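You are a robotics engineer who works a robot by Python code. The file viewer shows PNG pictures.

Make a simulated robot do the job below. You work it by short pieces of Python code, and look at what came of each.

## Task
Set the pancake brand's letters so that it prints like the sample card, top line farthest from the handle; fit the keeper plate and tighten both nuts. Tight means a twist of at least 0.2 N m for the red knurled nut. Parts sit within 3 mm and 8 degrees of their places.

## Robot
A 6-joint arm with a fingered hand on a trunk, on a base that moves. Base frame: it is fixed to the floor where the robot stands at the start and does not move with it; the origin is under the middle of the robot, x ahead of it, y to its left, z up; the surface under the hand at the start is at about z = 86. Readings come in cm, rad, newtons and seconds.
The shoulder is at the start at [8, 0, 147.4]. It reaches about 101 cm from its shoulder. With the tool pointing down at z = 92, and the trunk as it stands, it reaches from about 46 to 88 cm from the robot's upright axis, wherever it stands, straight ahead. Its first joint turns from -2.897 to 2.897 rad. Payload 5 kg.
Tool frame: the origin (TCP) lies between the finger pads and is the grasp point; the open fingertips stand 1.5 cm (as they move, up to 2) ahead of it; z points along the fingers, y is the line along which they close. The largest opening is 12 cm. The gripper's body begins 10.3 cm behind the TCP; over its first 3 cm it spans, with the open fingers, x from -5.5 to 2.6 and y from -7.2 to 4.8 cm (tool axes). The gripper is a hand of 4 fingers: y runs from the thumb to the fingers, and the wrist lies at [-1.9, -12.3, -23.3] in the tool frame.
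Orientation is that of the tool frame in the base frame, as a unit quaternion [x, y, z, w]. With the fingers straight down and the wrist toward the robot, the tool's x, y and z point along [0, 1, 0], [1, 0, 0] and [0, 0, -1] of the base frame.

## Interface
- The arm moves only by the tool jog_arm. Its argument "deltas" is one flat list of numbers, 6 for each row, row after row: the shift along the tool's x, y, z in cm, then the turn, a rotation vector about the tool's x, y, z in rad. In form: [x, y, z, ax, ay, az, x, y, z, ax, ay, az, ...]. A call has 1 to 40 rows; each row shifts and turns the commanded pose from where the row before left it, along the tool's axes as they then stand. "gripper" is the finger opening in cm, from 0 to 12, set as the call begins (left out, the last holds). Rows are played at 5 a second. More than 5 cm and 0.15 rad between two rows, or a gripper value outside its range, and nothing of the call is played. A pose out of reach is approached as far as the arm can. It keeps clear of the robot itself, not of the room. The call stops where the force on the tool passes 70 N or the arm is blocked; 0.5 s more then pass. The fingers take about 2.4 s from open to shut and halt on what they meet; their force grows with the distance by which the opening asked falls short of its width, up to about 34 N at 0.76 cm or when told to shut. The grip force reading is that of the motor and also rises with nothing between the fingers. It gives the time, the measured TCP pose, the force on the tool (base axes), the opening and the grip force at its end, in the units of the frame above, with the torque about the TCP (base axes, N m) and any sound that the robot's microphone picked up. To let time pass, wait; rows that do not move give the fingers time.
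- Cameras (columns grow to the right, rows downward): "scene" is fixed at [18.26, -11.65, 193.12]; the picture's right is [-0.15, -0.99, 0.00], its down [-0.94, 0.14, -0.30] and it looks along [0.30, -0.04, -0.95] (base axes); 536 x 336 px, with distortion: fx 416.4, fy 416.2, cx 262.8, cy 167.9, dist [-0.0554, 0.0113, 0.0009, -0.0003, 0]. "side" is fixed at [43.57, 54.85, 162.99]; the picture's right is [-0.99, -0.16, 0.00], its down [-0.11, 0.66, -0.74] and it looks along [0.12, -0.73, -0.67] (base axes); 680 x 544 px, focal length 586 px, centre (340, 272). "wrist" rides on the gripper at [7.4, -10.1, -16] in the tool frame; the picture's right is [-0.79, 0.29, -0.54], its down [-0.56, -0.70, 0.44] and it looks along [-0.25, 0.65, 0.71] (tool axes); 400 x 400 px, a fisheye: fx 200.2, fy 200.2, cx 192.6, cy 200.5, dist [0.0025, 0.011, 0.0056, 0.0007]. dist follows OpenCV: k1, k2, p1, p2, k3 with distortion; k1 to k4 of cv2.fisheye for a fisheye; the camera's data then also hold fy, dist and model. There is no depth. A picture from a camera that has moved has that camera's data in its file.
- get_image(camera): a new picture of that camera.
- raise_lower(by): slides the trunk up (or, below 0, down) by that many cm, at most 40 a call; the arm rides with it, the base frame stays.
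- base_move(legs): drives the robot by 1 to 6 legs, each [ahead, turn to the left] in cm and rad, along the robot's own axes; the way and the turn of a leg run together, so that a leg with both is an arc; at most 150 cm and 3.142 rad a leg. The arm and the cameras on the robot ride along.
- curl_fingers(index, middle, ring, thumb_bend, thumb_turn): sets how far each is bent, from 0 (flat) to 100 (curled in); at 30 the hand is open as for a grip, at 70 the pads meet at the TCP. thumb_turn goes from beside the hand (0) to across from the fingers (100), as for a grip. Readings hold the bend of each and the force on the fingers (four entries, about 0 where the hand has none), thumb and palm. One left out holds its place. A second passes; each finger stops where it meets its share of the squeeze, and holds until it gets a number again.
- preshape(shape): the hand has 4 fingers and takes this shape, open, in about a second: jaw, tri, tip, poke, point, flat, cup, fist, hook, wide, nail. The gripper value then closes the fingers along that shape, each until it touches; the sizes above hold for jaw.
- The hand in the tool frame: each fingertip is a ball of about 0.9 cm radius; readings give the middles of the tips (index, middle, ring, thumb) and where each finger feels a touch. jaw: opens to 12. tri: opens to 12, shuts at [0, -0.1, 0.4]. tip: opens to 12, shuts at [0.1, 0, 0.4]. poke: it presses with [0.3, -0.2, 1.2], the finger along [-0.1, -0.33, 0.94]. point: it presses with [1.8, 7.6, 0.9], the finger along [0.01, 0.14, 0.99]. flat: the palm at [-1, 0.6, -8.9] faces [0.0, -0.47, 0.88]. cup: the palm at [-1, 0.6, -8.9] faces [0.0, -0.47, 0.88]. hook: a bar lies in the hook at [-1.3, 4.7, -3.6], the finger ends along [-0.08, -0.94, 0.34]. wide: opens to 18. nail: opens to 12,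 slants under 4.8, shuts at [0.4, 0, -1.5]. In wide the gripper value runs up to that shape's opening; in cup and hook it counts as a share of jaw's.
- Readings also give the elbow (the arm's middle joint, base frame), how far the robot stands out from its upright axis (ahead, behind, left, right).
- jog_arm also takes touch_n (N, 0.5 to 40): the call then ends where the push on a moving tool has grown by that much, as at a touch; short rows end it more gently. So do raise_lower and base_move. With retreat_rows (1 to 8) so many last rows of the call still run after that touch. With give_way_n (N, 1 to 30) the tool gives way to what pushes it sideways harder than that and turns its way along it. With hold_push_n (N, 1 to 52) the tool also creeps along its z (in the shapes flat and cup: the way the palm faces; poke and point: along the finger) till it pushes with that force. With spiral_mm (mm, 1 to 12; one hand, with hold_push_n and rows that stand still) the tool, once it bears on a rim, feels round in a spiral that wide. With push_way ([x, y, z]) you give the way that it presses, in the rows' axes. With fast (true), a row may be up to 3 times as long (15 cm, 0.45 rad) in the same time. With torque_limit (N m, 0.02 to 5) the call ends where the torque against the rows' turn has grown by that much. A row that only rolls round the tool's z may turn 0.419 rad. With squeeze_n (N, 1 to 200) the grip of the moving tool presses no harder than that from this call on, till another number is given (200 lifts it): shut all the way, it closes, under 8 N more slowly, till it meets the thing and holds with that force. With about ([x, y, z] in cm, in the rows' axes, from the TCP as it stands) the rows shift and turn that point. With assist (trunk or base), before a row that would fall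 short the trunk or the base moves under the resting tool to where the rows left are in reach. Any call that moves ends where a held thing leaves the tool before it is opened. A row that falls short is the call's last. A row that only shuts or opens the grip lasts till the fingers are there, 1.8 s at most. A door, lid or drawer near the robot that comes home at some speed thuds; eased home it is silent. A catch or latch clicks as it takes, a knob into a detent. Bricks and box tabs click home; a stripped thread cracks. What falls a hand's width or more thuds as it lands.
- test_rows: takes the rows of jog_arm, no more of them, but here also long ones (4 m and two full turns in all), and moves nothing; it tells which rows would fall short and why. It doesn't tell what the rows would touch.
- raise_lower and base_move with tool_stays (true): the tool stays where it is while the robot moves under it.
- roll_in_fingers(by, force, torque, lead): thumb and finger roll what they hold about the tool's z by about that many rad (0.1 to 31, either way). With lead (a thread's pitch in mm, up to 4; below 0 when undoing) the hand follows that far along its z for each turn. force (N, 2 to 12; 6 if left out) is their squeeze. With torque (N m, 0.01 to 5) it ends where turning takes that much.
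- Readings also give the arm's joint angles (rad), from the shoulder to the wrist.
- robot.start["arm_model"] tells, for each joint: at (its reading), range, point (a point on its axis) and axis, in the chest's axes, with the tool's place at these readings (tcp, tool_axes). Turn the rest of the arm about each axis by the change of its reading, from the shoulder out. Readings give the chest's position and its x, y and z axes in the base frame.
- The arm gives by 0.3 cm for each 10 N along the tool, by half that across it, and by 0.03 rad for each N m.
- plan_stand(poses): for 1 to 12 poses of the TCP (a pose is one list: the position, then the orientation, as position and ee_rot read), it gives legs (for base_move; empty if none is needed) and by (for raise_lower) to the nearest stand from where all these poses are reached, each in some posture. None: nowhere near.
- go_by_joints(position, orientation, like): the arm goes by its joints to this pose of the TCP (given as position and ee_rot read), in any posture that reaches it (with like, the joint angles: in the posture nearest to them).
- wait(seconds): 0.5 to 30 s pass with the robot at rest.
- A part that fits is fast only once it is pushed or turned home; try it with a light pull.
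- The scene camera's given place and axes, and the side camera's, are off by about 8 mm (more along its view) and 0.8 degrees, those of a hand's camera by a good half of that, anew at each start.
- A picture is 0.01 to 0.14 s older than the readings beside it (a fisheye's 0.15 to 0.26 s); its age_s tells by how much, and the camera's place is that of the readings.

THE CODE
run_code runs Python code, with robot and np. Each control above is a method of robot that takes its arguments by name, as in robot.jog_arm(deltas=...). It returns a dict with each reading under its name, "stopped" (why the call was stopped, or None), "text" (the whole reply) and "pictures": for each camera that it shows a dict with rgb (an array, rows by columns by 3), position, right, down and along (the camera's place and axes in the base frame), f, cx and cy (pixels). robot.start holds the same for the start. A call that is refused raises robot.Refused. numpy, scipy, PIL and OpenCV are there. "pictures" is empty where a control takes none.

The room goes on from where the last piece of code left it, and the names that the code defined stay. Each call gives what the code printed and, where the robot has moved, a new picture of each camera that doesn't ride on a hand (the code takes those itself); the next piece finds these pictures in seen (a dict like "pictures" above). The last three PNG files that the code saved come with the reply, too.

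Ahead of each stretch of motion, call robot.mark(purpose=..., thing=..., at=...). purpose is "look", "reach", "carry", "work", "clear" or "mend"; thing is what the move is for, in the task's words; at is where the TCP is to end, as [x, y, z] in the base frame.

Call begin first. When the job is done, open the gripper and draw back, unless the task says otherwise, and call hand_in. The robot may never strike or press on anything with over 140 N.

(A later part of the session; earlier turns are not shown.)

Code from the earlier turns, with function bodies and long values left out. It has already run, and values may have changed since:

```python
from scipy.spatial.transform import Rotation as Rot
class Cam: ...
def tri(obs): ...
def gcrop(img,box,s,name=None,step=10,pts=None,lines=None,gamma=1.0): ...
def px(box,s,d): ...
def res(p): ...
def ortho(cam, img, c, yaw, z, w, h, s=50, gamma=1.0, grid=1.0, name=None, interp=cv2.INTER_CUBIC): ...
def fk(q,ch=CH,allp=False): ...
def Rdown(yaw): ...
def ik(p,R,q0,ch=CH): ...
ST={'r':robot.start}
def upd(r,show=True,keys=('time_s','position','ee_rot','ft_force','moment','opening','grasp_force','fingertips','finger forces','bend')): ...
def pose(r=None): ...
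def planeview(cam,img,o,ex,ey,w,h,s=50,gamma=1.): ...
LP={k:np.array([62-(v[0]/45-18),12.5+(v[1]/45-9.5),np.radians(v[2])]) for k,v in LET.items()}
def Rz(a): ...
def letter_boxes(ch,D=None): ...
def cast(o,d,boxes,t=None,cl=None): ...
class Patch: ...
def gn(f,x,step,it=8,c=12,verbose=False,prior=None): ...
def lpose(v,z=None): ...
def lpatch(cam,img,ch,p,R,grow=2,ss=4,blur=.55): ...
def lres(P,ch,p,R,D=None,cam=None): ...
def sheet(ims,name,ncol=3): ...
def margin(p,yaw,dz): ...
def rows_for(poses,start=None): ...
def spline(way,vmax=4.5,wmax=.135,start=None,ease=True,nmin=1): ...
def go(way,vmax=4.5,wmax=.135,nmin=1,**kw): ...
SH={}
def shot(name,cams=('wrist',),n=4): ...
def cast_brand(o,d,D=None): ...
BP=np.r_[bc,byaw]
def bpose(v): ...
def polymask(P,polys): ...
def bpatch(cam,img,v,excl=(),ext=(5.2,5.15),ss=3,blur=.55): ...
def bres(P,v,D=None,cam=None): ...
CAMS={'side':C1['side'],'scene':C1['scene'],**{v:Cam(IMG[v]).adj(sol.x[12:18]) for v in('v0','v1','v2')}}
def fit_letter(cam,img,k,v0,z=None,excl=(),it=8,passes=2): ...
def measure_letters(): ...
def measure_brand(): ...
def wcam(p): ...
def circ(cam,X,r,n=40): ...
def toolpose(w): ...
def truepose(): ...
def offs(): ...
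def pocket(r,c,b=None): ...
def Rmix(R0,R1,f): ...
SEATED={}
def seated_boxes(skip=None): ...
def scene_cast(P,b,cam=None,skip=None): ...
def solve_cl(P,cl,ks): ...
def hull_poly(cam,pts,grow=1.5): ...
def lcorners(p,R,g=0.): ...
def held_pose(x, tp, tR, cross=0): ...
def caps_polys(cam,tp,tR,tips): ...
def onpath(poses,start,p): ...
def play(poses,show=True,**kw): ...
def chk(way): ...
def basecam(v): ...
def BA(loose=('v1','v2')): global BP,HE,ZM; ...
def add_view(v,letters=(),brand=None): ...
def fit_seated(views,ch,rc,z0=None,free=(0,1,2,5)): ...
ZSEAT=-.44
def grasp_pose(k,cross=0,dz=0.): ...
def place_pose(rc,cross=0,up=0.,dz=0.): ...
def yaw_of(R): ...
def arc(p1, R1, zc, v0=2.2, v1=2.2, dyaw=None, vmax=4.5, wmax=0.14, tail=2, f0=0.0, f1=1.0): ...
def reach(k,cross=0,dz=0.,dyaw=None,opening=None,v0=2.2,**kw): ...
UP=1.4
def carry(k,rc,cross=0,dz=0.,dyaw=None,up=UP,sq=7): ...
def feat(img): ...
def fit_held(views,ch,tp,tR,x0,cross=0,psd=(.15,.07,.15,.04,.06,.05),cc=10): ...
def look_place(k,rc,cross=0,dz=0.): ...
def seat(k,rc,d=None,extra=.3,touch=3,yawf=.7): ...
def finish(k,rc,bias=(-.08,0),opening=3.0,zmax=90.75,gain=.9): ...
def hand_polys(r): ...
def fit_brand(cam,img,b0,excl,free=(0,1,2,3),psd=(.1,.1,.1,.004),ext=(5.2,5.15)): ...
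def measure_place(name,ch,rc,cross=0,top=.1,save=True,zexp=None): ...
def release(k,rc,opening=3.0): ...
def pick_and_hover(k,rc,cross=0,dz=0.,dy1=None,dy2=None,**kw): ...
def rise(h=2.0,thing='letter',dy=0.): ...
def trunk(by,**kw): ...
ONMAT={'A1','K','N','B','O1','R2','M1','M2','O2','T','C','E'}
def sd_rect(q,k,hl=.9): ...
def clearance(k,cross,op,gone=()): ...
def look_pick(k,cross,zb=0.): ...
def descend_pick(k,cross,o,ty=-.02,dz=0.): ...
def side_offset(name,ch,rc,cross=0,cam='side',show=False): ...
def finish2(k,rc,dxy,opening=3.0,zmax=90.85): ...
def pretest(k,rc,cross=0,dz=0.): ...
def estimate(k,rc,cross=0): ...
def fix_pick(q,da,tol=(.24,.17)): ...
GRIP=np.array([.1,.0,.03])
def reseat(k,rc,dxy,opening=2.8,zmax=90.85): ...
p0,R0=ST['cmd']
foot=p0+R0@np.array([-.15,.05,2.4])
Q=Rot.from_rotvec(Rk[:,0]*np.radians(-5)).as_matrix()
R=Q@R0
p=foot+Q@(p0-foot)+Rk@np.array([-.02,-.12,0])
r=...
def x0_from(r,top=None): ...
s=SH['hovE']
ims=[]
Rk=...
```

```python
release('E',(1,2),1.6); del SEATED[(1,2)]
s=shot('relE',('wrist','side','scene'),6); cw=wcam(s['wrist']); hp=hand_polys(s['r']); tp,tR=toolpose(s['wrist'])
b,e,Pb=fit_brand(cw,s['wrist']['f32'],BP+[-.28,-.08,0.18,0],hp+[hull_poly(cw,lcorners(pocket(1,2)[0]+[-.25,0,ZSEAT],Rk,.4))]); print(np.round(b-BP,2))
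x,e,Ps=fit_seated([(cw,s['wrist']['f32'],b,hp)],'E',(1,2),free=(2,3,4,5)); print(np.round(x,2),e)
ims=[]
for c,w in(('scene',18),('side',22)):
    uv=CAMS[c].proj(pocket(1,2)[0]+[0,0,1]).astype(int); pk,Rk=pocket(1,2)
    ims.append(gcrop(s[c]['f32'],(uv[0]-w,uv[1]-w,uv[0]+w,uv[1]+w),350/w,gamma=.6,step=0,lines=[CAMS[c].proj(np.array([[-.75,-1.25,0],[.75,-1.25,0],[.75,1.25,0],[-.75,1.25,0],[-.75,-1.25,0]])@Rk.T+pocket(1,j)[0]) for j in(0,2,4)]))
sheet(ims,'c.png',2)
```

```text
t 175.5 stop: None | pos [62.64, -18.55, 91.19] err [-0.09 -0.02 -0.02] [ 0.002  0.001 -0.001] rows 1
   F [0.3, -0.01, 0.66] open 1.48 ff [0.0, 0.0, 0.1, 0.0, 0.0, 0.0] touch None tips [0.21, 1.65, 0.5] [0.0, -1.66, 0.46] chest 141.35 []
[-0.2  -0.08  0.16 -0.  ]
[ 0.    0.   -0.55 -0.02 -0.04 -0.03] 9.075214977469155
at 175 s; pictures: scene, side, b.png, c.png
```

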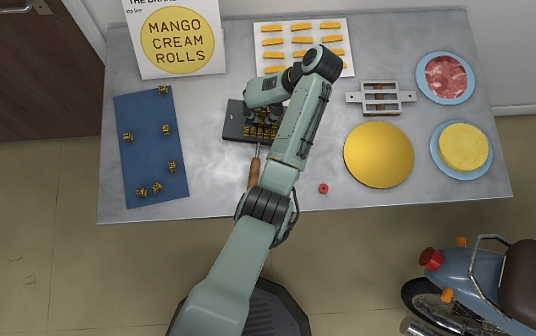

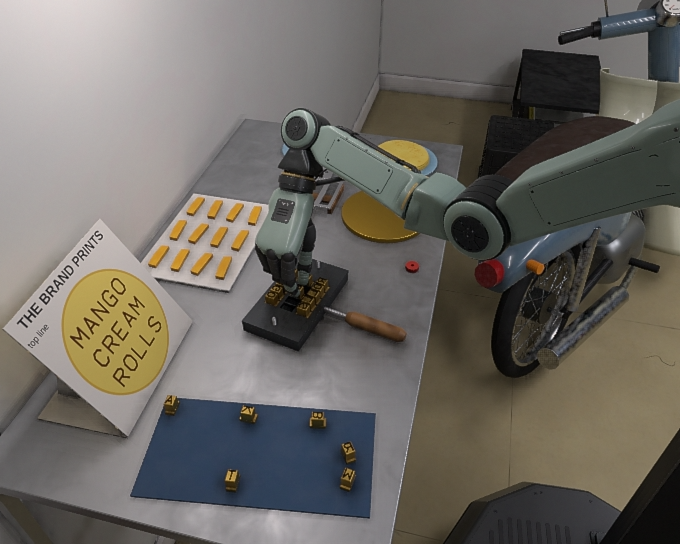

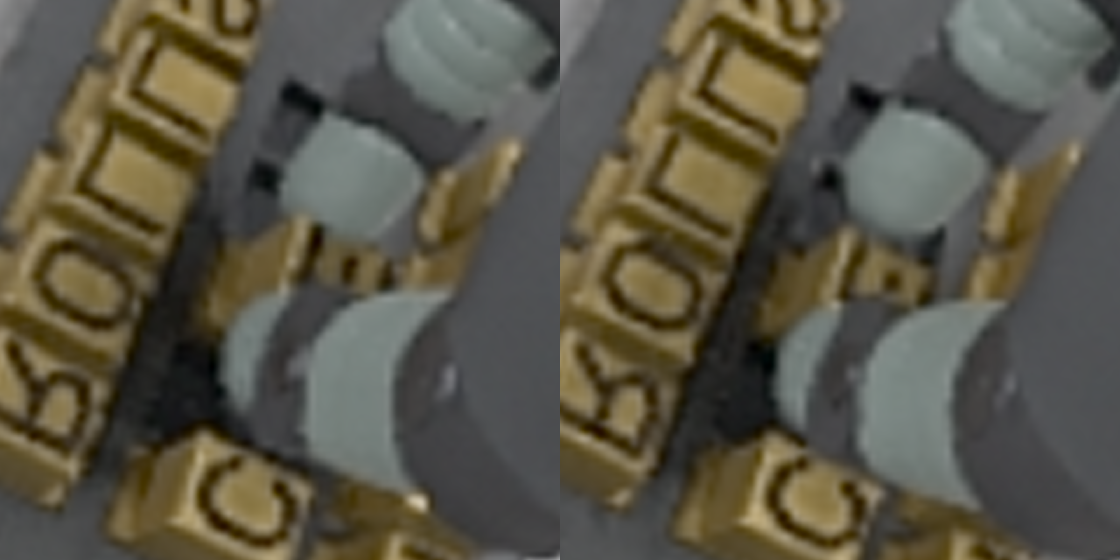

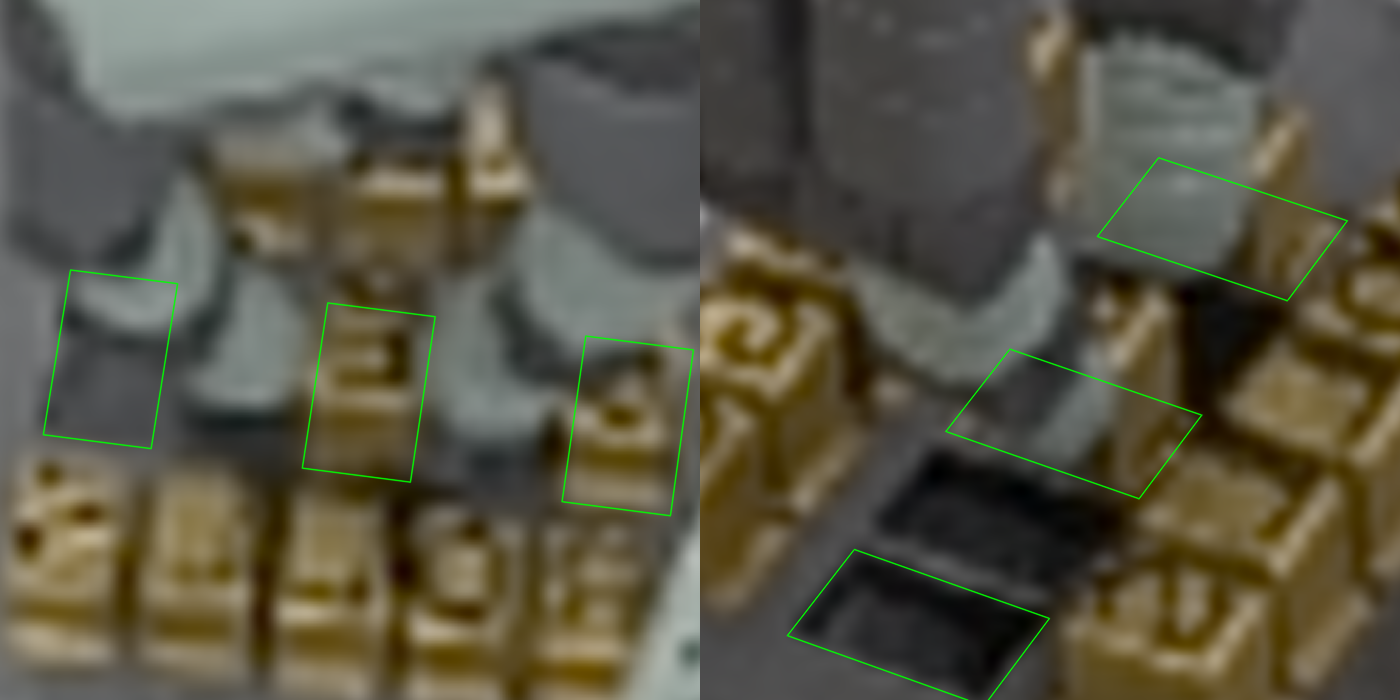

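```python
SEATED[(1,2)]='E'
rise(1.6)
def fix_pick(q,da,tol=(.15,.17)):
    d=q[:2]-GRIP[:2]-[.03,0]
    if (np.abs(d)>tol).any() or abs(da)>np.radians(5):
        p,R=ST['cmd']; R2=Rz(da*.8)@R; play([(p+R@np.r_[d,0]*.9,R2)]); print('corrected',np.round(d,2))
pick_and_hover('M2',(1,0),-1,dz=.1,opening=2.5,v0=0); ONMAT.discard('M2')
```

```text
t 179.9 stop: None | pos [48.65, 15.18, 89.14] err [-0.07  0.14 -0.11] [-0.003  0.003 -0.005] rows 17
   F [-0.22, -0.17, 0.25] open 2.46 ff [0.0, 0.0, 0.0, 0.1, 0.0, 0.0] touch None tips [0.14, 2.07, 0.53] [-0.05, -2.3, 0.43] chest 141.35 []
letter in tool [0.02 0.11 0.09] yaw -1.8 rms 8.0 cam-cmd [-0.1   0.   -0.04] by reading [-0.03  0.1   0.02]
t 181.4 stop: None | pos [48.64, 15.19, 89.12] err [-0.08  0.15 -0.13] [-0.003  0.003 -0.005] rows 1
   F [0.22, 0.13, 0.12] open 1.1 ff [5.7, 0.0, 0.0, 0.1, 5.8, 0.1] touch [[0.12, 0.71, 0.54], None, None, [0.06, -0.73, 0.36]] tips [0.18, 1.44, 0.53] [-0.07, -1.55, 0.25] chest 141.35 []
would fall short: row 15 (row 15: joint 5 at its end (1 is at the shoulder); short by 0.7 cm and 0.052 rad; another posture of the arm reaches the last pose; with assist the robot looks for a place from which the rows are in reach)
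fingertips at the last pose, as now bent (base frame): [[63.7, -16.4, 91.4], [63.0, -14.3, 98.2], [61.0, -13.3, 99.1], [64.3, -13.6, 91.6]]
at 181 s; pictures: scene, side, c.png
```

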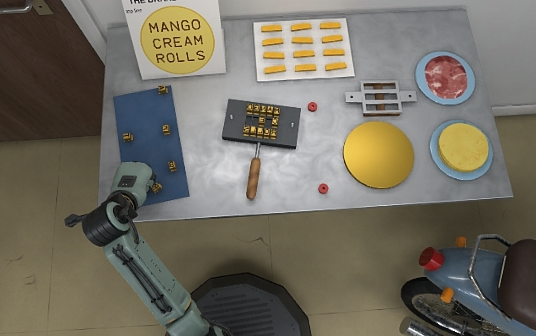

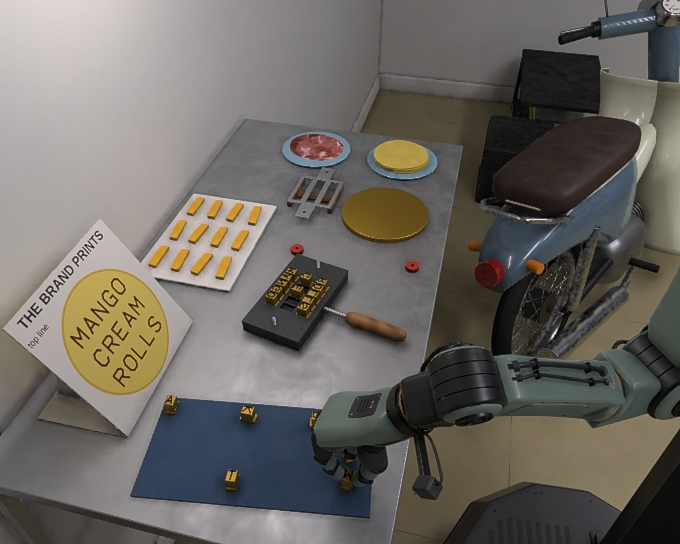

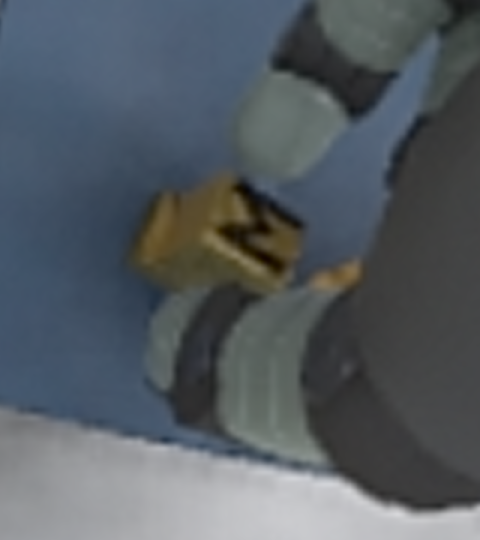

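```python
p,R=place_pose((1,0),-1,UP,.05)
robot.mark(purpose='carry',thing='letter M',at=[float(v) for v in p-[0,0,UP]])
r=trunk(4.5)
ps=arc(p,R,94.6,v0=0,v1=2.2,vmax=4.2); t=robot.test_rows(deltas=rows_for(ps))['text']; print(t[:200])
if t.startswith('every'):
    play(ps); shot('hovM2',('wrist','side')); look_place('M2',(1,0),-1,.05)
```

```text
trunk 4.31 None [48.43, 15.19, 93.6] [48.72 15.04 93.56]
every row is in reach
fingertips at the last pose, as now bent (base frame): [[63.6, -16.4, 91.5], [62.8, -14.4, 98.8], [60.8, -13.5, 99.7], [64.2, -13.6, 91.7]]
t 186.2 stop: None | pos [63.83, -15.1, 92.0] err [-0.14 -0.02  0.1 ] [0.002 0.002 0.   ] rows 18
   F [0.38, 0.43, -0.77] open 1.1 ff [5.7, 0.1, 0.0, 0.1, 5.6, 0.0] touch [[0.16, 0.72, 0.54], None, None, [0.02, -0.69, 0.36]] tips [0.18, 1.44, 0.53] [-0.07, -1.55, 0.25] chest 145.66 []
brand d [-0.026 -0.111  0.155  0.002] 9.9 expected [-0.2  -0.13  0.1 ]
in hand [ 0.07   0.027  0.07   0.043  0.01  -0.008] 7.4 foot-pocket [ 0.022 -0.214  0.951] deg [0.5 2.4 0.4] by kinematics [-0.042 -0.058  1.003]
at 186 s; pictures: scene, side, a.png
```

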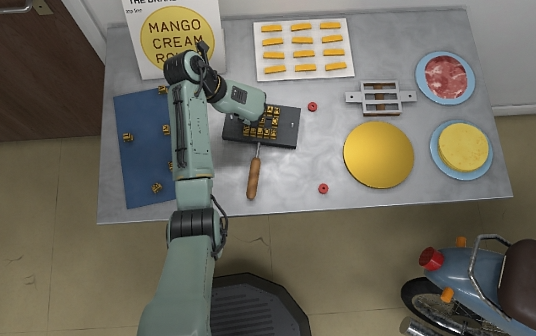

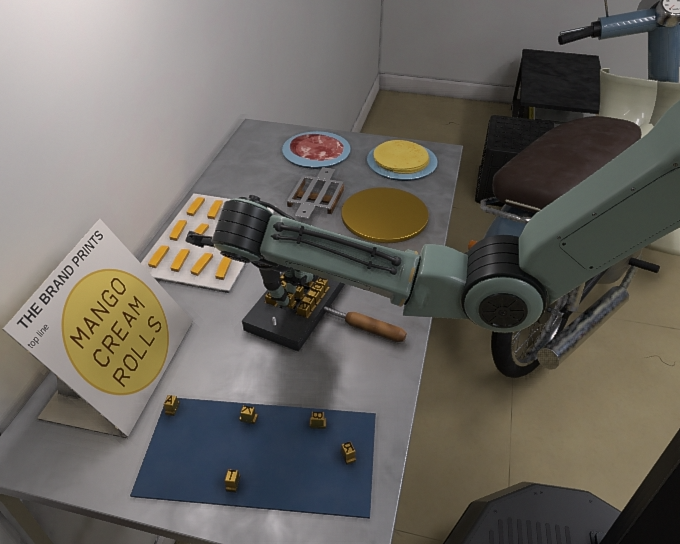

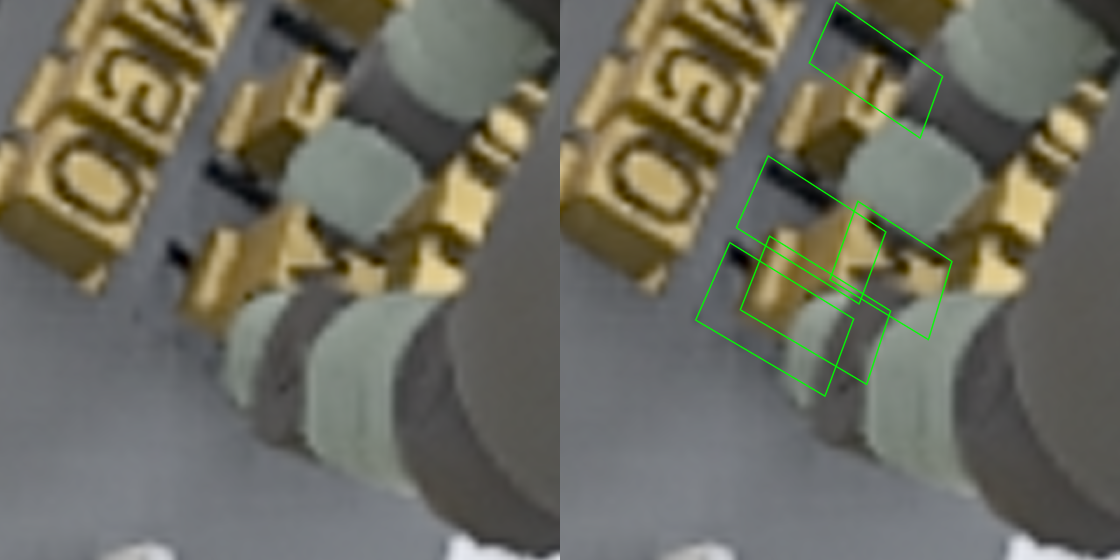

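```python
finish2('M2',(1,0),(.02,-.17),opening=1.65,zmax=90.95)
```

```text
t 188.2 stop: stopped in row 6: the force on the tool changed by as much as was asked; the commanded pose now lies on the row's line, as far along as the tool got | pos [63.93, -15.08, 90.54] err [-0.21  0.03  0.33] [0.002 0.002 0.005] rows 6
   F [-0.2, -0.1, 1.7] open 0.98 ff [6.9, 0.0, 0.0, 0.0, 6.4, 0.0] touch [[0.18, 0.82, 0.53], None, None, [0.12, -0.74, 0.31]] tips [0.18, 1.44, 0.53] [0.11, -1.48, 0.31] chest 145.66 []
went down 1.36 expected 1.39
t 189.7 stop: None | pos [63.89, -15.06, 90.52] err [-0.25  0.05 -0.02] [ 0.     0.002 -0.005] rows 1
   F [-0.1, -0.17, 0.51] open 1.53 ff [0.0, 0.0, 0.0, 0.0, 0.0, 0.0] touch None tips [0.2, 1.86, 0.53] [0.13, -1.83, 0.34] chest 145.66 []
hand moved on release [-0.01 -0.04 -0.02]
at 190 s; pictures: scene, side, b.png
```

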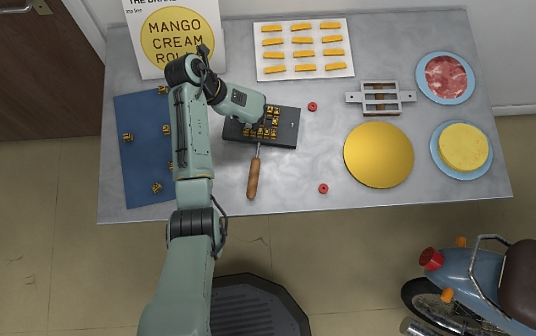

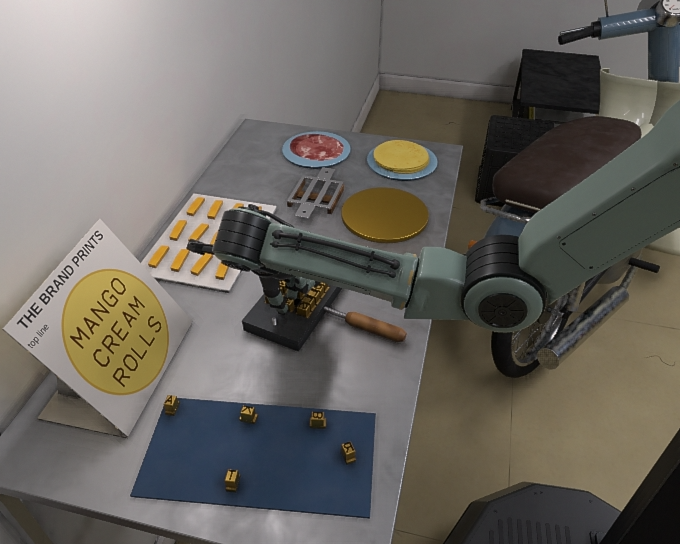

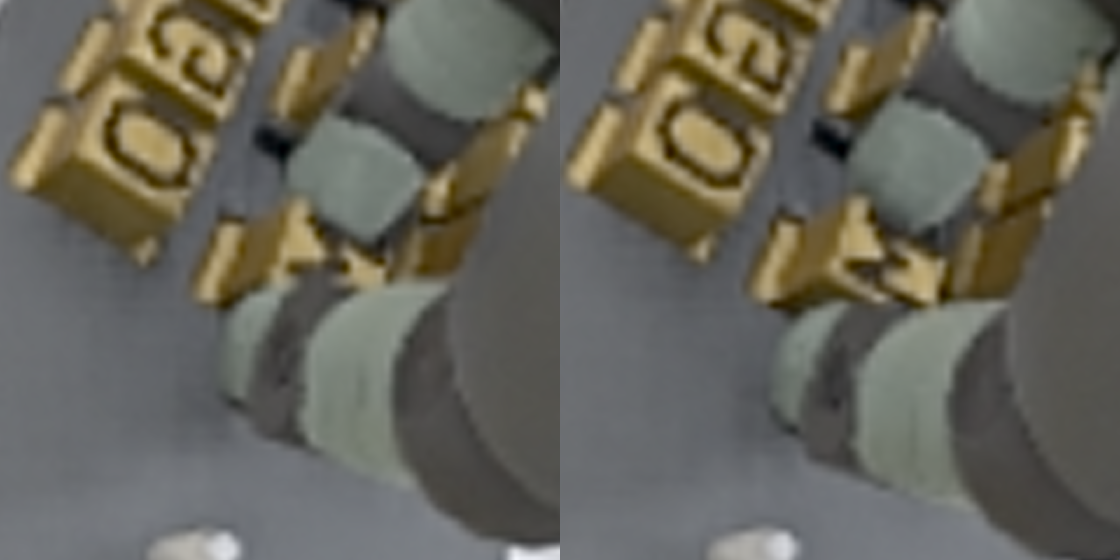

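```python
rise(1.8,dy=-.04)
LP['R2'][:2]+=[-.03,.03]
o=reach('R2',0,dz=.38,opening=2.7,v0=0)
```

```text
t 193.3 stop: None | pos [49.25, 10.86, 89.47] err [ 0.03 -0.05 -0.06] [ 0.001 -0.004  0.001] rows 13
   F [-0.24, -0.07, -0.22] open 2.44 ff [0.1, 0.1, 0.0, 0.0, 0.0, 0.0] touch None tips [0.15, 2.18, 0.55] [-0.03, -2.35, 0.5] chest 145.66 []
letter in tool [ 0.16 -0.05  0.39] yaw 1.3 rms 9.6 cam-cmd [ 0.07  0.03 -0.02] by reading [ 0.1  -0.06  0.35]
at 193 s; pictures: scene, side, c.png
```

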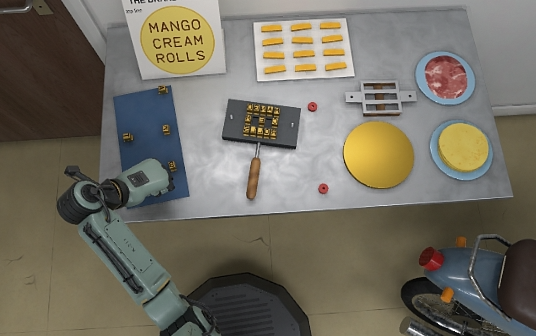

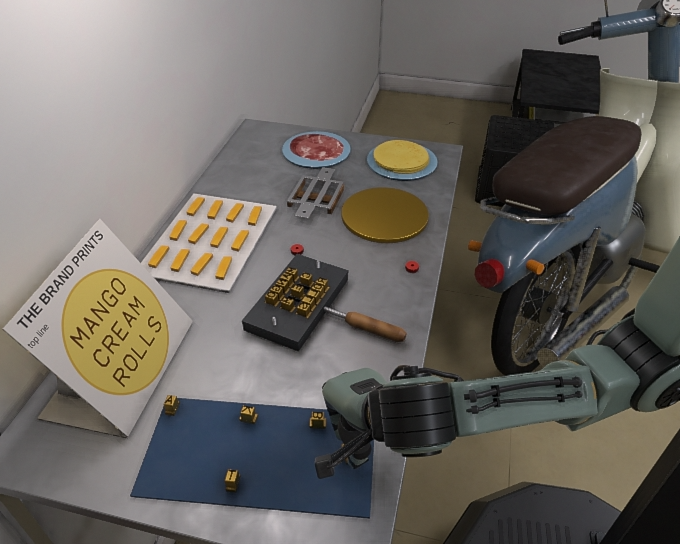

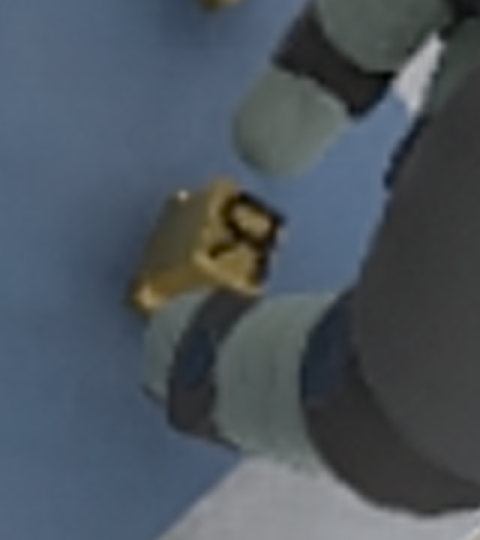

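```python
r=play([ST['cmd']],gripper=0,squeeze_n=6)
s=shot('gR2'); gcrop(s['wrist']['f32'],(155,215,215,275),10,'a.png',gamma=.6,step=0)
tp,tR=toolpose(s['wrist']); x,e,sd,Ps=fit_held([(wcam(s['wrist']),s['wrist']['f32'],None,hand_polys(s['r']))],'R',tp,tR,x0_from(s['r'],.45)); print(np.round(x,3))
```

```text
t 194.6 stop: None | pos [49.26, 10.84, 89.51] err [ 0.04 -0.07 -0.02] [ 0.001 -0.004  0.001] rows 1
   F [-0.09, 0.13, 0.64] open 0.9 ff [6.4, 0.1, 0.0, 0.0, 5.3, 0.0] touch [[0.18, 0.85, 0.64], None, None, [0.0, -0.98, 0.72]] tips [0.18, 1.51, 0.7] [-0.01, -1.68, 0.35] chest 145.66 []
[ 0.119 -0.015  0.592  0.038  0.02  -0.003]
at 195 s; pictures: scene, side, a.png
```

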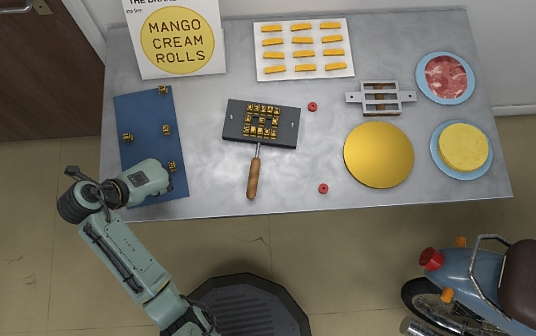

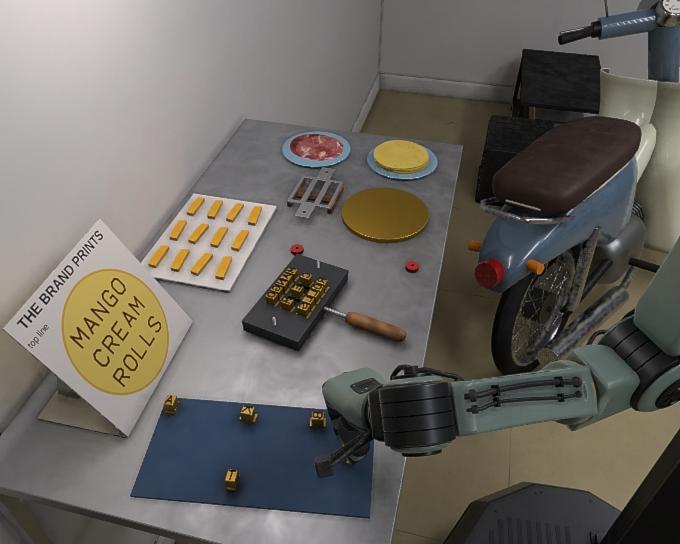

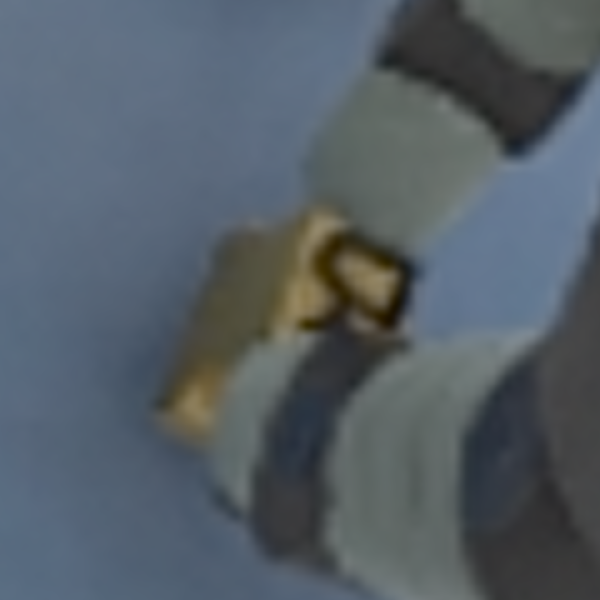

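```python
p,R=place_pose((1,3),0,UP,.45)
robot.mark(purpose='carry',thing='letter R',at=[float(v) for v in p-[0,0,.7]])
p0,R0=ST['cmd']; r=play([(p0+[0,0,z],R0) for z in(.15,.4,.6,.6,.6)])
s=shot('gR2b'); sheet([gcrop(SH[n]['wrist']['f32'],(155,215,215,275),10,gamma=.6,step=0) for n in('gR2','gR2b')],'a.png',2)
tp,tR=toolpose(s['wrist']); x,e,sd,Ps=fit_held([(wcam(s['wrist']),s['wrist']['f32'],None,hand_polys(s['r']))],'R',tp,tR,x0_from(s['r'],.45)); print(np.round(x,3))
```

```text
t 196.1 stop: None | pos [49.24, 10.96, 90.3] err [0.02 0.05 0.17] [ 0.001 -0.004  0.001] rows 5
   F [0.23, -0.63, 1.78] open 0.49 ff [2.8, 0.1, 0.0, 0.1, 0.0, 0.1] touch [[0.29, 0.18, 0.85], None, None, None] tips [0.34, 0.68, 0.41] [0.04, -0.94, 0.22] chest 145.66 []
[ 0.198 -0.111  0.61   0.038  0.045 -0.02 ]
at 196 s; pictures: scene, side, a.png
```

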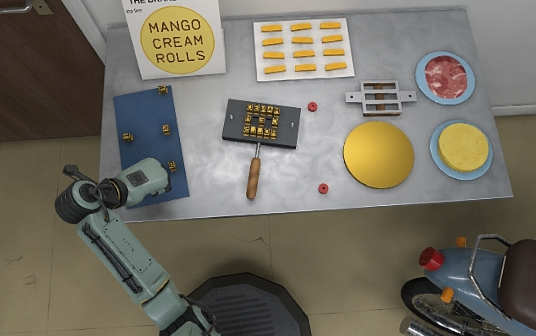

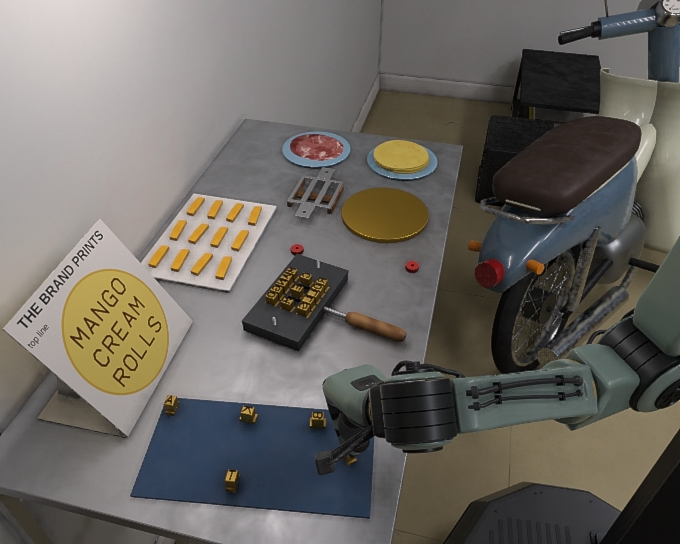

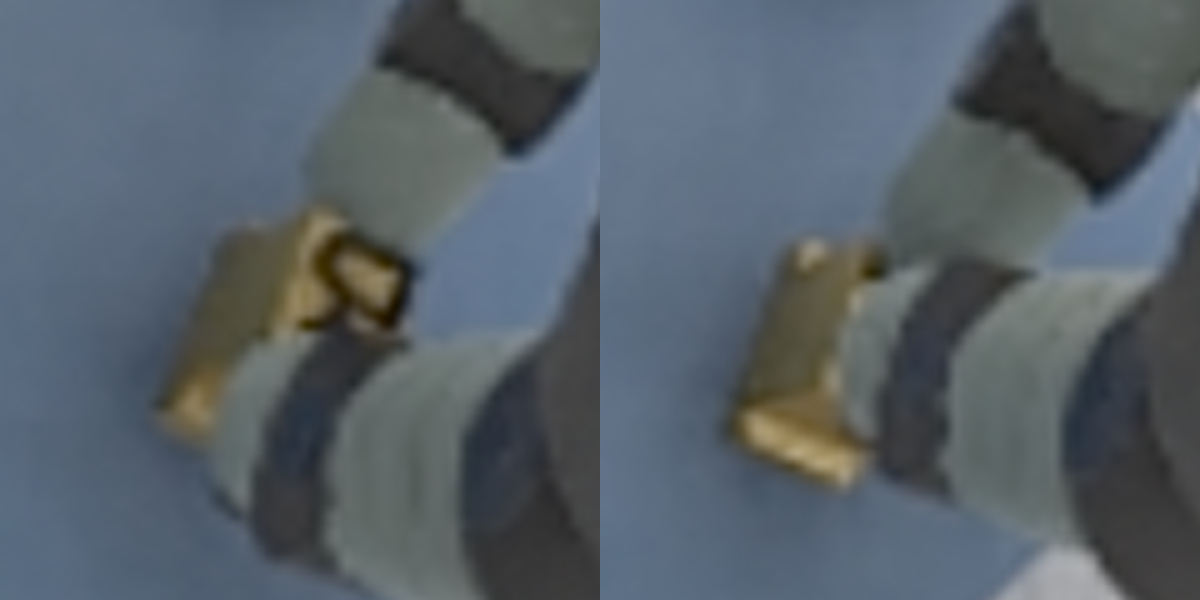

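```python
robot.mark(purpose='mend',thing='letter R',at=[float(v) for v in ST['cmd'][0]])
r=play([ST['cmd']]*3,gripper=2.8)
o=look_pick('R2',0)
```

```text
t 198.0 stop: None | pos [49.24, 10.98, 90.26] err [0.02 0.07 0.13] [ 0.001 -0.004  0.001] rows 3
   F [0.13, -0.43, 0.79] open 2.93 ff [0.0, 0.0, 0.0, 0.0, 0.0, 0.0] touch None tips [0.06, 2.3, 0.56] [0.09, -2.36, 0.31] chest 145.66 []
letter in tool [ 0.25 -0.14  1.05] yaw 5.5 rms 10.4 cam-cmd [-0.06  0.1   0.04] by reading [0.04 0.04 1.14]
at 198 s; pictures: scene, side, c.png
```

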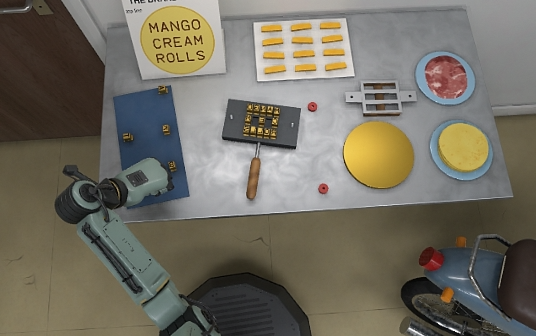

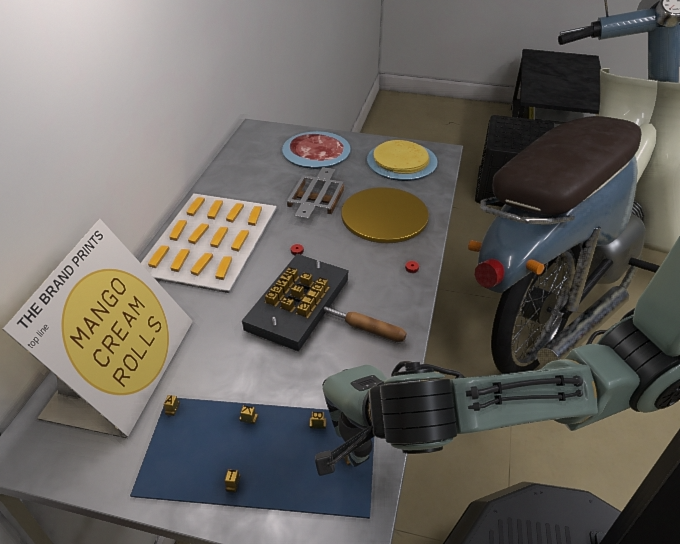

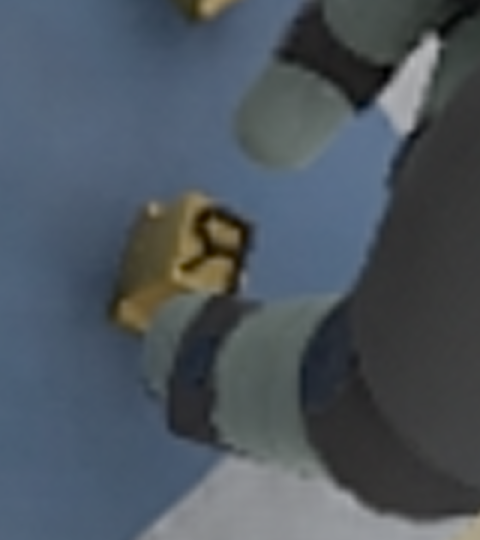

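```python
LP['R2'][2]+=np.radians(4)
r,o=descend_pick('R2',0,o,ty=.02,dz=.2)
r=play([ST['cmd']],gripper=0,squeeze_n=6)
s=shot('gR2'); gcrop(s['wrist']['f32'],(155,215,215,275),10,'a.png',gamma=.6,step=0)
tp,tR=toolpose(s['wrist']); x,e,sd,Ps=fit_held([(wcam(s['wrist']),s['wrist']['f32'],None,hand_polys(s['r']))],'R',tp,tR,x0_from(s['r'],.3)); print(np.round(x,3))
```

```text
t 199.6 stop: None | pos [49.03, 10.94, 89.34] err [-0.24 -0.19 -0.01] [-0.001 -0.004 -0.004] rows 7
   F [0.05, -0.08, -0.53] open 2.93 ff [0.0, 0.1, 0.0, 0.0, 0.1, 0.1] touch None tips [0.06, 2.3, 0.56] [0.09, -2.36, 0.31] chest 145.66 []
letter in tool [ 0.26 -0.05  0.23] yaw 2.8 rms 10.1 cam-cmd [-0.1  -0.09 -0.  ] by reading [0.24 0.13 0.22]
t 201.1 stop: None | pos [49.05, 10.95, 89.35] err [-0.22 -0.18  0.  ] [-0.001 -0.004 -0.004] rows 1
   F [-0.01, -0.14, 0.33] open 1.65 ff [4.9, 0.0, 0.0, 0.1, 4.3, 0.1] touch [[0.15, 0.77, 0.58], None, None, [0.08, -0.96, 0.58]] tips [0.18, 1.42, 0.36] [-0.06, -1.73, 0.35] chest 145.66 []
[ 0.22  -0.071  0.426  0.017  0.007 -0.036]
at 201 s; pictures: scene, side, c.png, a.png
```

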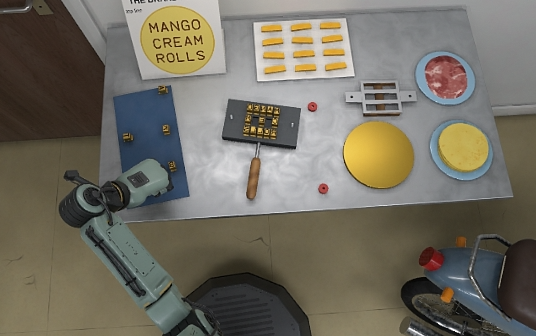

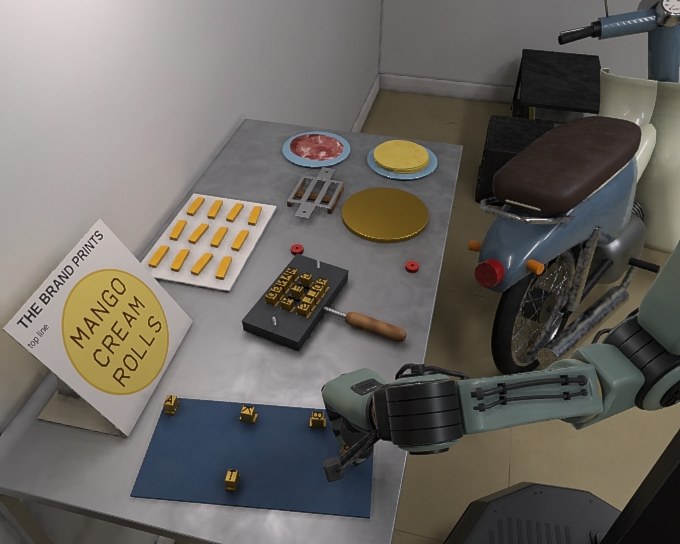

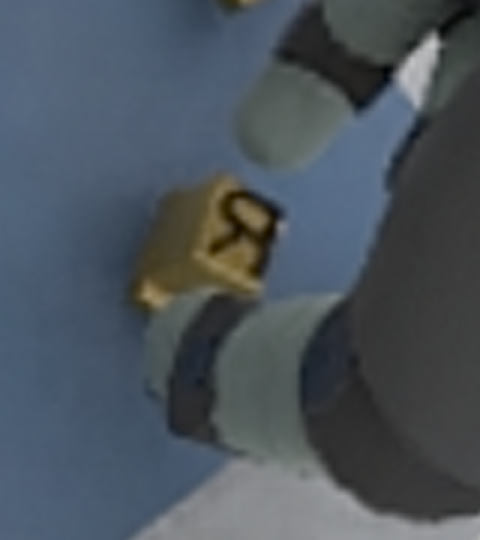

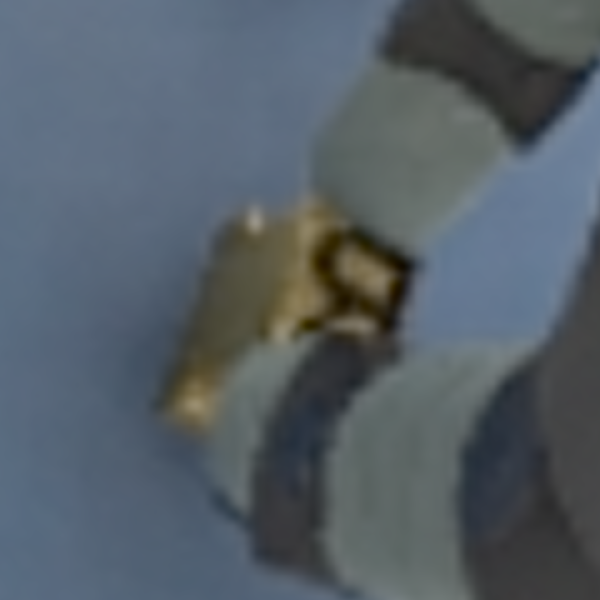

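```python
p,R=place_pose((1,3),0,UP,.3)
robot.mark(purpose='carry',thing='letter R',at=[float(v) for v in p-[0,0,.7]])
p0,R0=ST['cmd']; r=play([(p0+[0,0,z],R0) for z in(.15,.4,.6,.6,.6)])
s=shot('gR2b'); sheet([gcrop(SH[n]['wrist']['f32'],(155,215,215,275),10,gamma=.6,step=0) for n in('gR2','gR2b')],'a.png',2)
tp,tR=toolpose(s['wrist']); x,e,sd,Ps=fit_held([(wcam(s['wrist']),s['wrist']['f32'],None,hand_polys(s['r']))],'R',tp,tR,x0_from(s['r'],.3)); print(np.round(x,3))
```

```text
t 202.6 stop: None | pos [49.12, 11.21, 90.06] err [-0.15  0.08  0.11] [-0.001 -0.004 -0.004] rows 5
   F [0.49, -0.4, 0.9] open 1.26 ff [1.6, 0.0, 0.0, 0.0, 1.8, 0.0] touch [[0.15, 0.49, 0.82], None, None, [0.09, -0.99, 1.02]] tips [0.28, 0.97, 0.42] [0.03, -1.3, 0.15] chest 145.66 []
[ 0.33  -0.125  0.495  0.001  0.013  0.016]
at 203 s; pictures: scene, side, a.png
```

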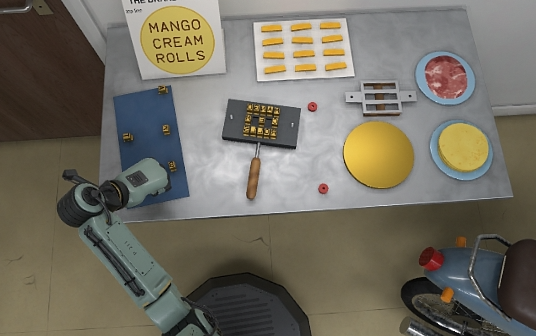

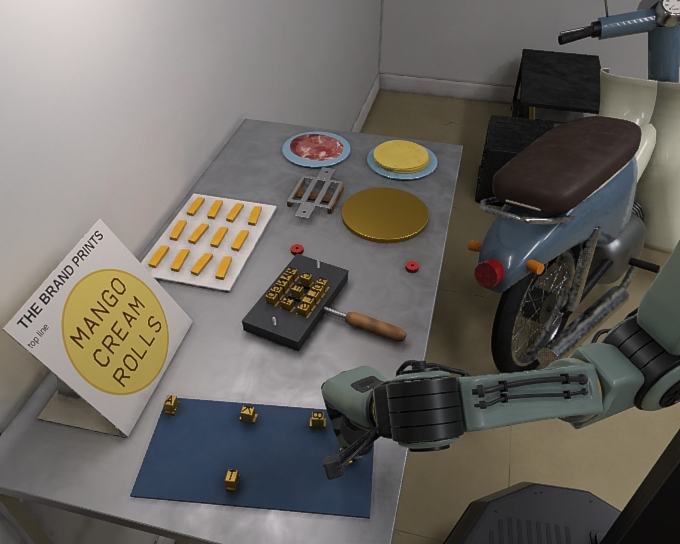

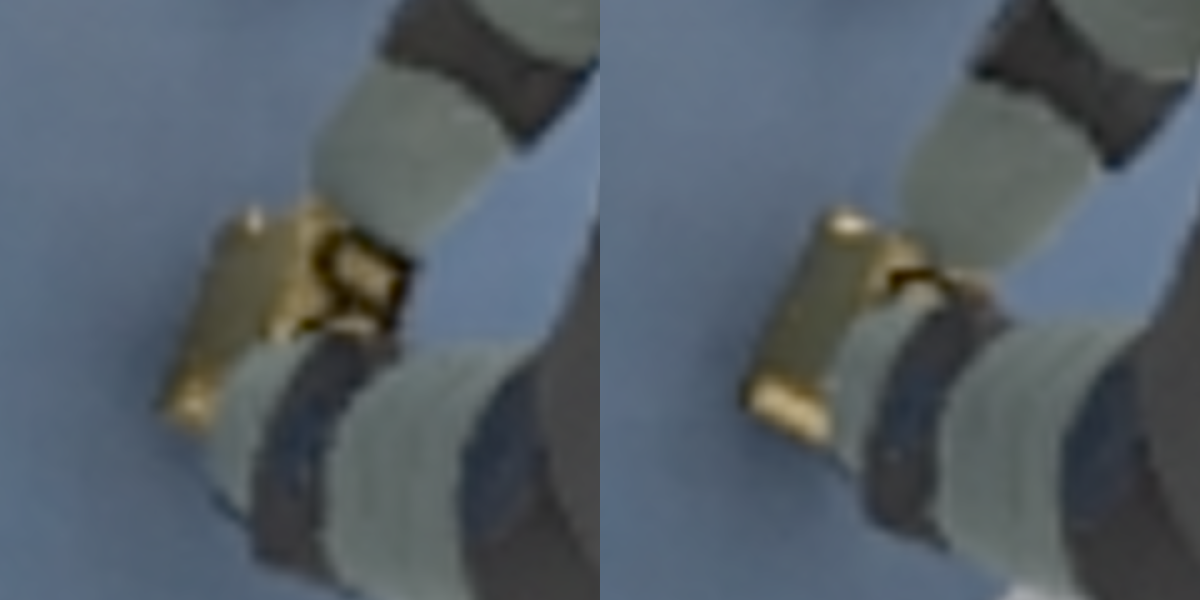

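```python
robot.mark(purpose='mend',thing='letter R',at=[float(v) for v in ST['cmd'][0]-[0,0,.75]])
r=play([ST['cmd']]*2,gripper=2.8)
o=look_pick('R2',0)
r,o=descend_pick('R2',0,o,ty=.02,dz=.03)
```

```text
t 203.8 stop: None | pos [49.24, 11.2, 90.03] err [-0.03  0.07  0.08] [-0.001 -0.004 -0.004] rows 2
   F [-0.02, -0.2, 0.89] open 2.82 ff [0.0, 0.0, 0.0, 0.1, 0.0, 0.1] touch None tips [0.07, 2.33, 0.47] [-0.03, -2.37, 0.34] chest 145.66 []
letter in tool [0.28 0.27 0.86] yaw 3.4 rms 9.4 cam-cmd [-0.1  -0.06  0.03] by reading [-0.08  0.23  0.91]
t 205.4 stop: None | pos [49.28, 11.1, 89.45] err [-0.28  0.07  0.27] [-0.001 -0.003  0.001] rows 7
   F [0.57, -0.39, 0.24] open 2.85 ff [0.0, 0.0, 0.1, 0.1, 0.0, 0.1] touch None tips [0.07, 2.33, 0.47] [-0.03, -2.37, 0.34] chest 145.66 []
letter in tool [0.14 0.16 0.15] yaw 1.4 rms 10.8 cam-cmd [-0.27  0.16  0.09] by reading [-0.06  0.12  0.33]
at 205 s; pictures: scene, side, c.png
```

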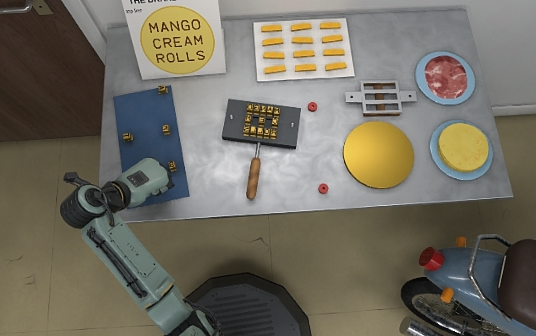

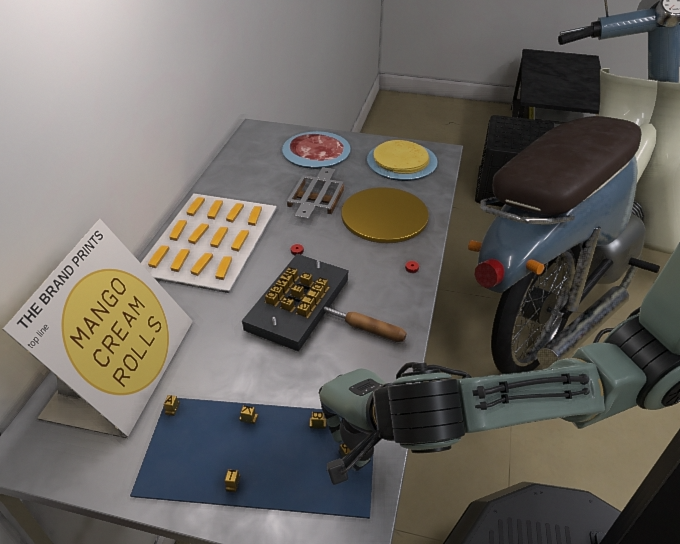

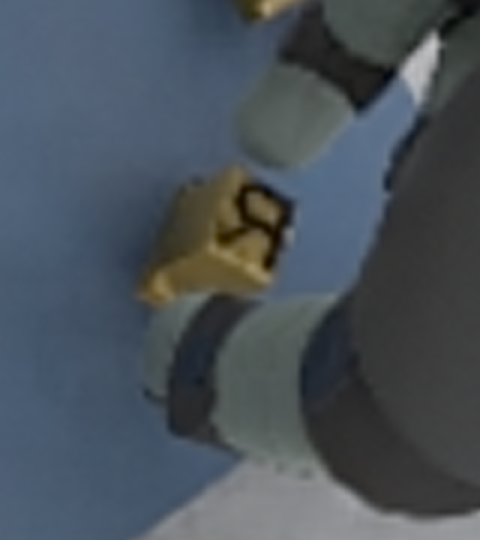

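```python
r=play([ST['cmd']],gripper=0,squeeze_n=7)
s=shot('gR2'); gcrop(s['wrist']['f32'],(155,215,215,275),10,'a.png',gamma=.6,step=0)
tp,tR=toolpose(s['wrist']); x,e,sd,Ps=fit_held([(wcam(s['wrist']),s['wrist']['f32'],None,hand_polys(s['r']))],'R',tp,tR,x0_from(s['r'],.15)); print(np.round(x,3))
```

```text
t 206.9 stop: None | pos [49.31, 11.09, 89.45] err [-0.25  0.06  0.27] [-0.001 -0.003  0.001] rows 1
   F [0.24, -0.2, 0.37] open 1.42 ff [6.3, 0.0, 0.0, 0.1, 5.9, 0.0] touch [[0.28, 0.77, 0.46], None, None, [-0.04, -1.01, 0.58]] tips [0.22, 1.48, 0.46] [0.0, -1.65, 0.23] chest 145.66 []
[ 0.126 -0.019  0.329 -0.011  0.004 -0.03 ]
at 207 s; pictures: scene, side, a.png
```

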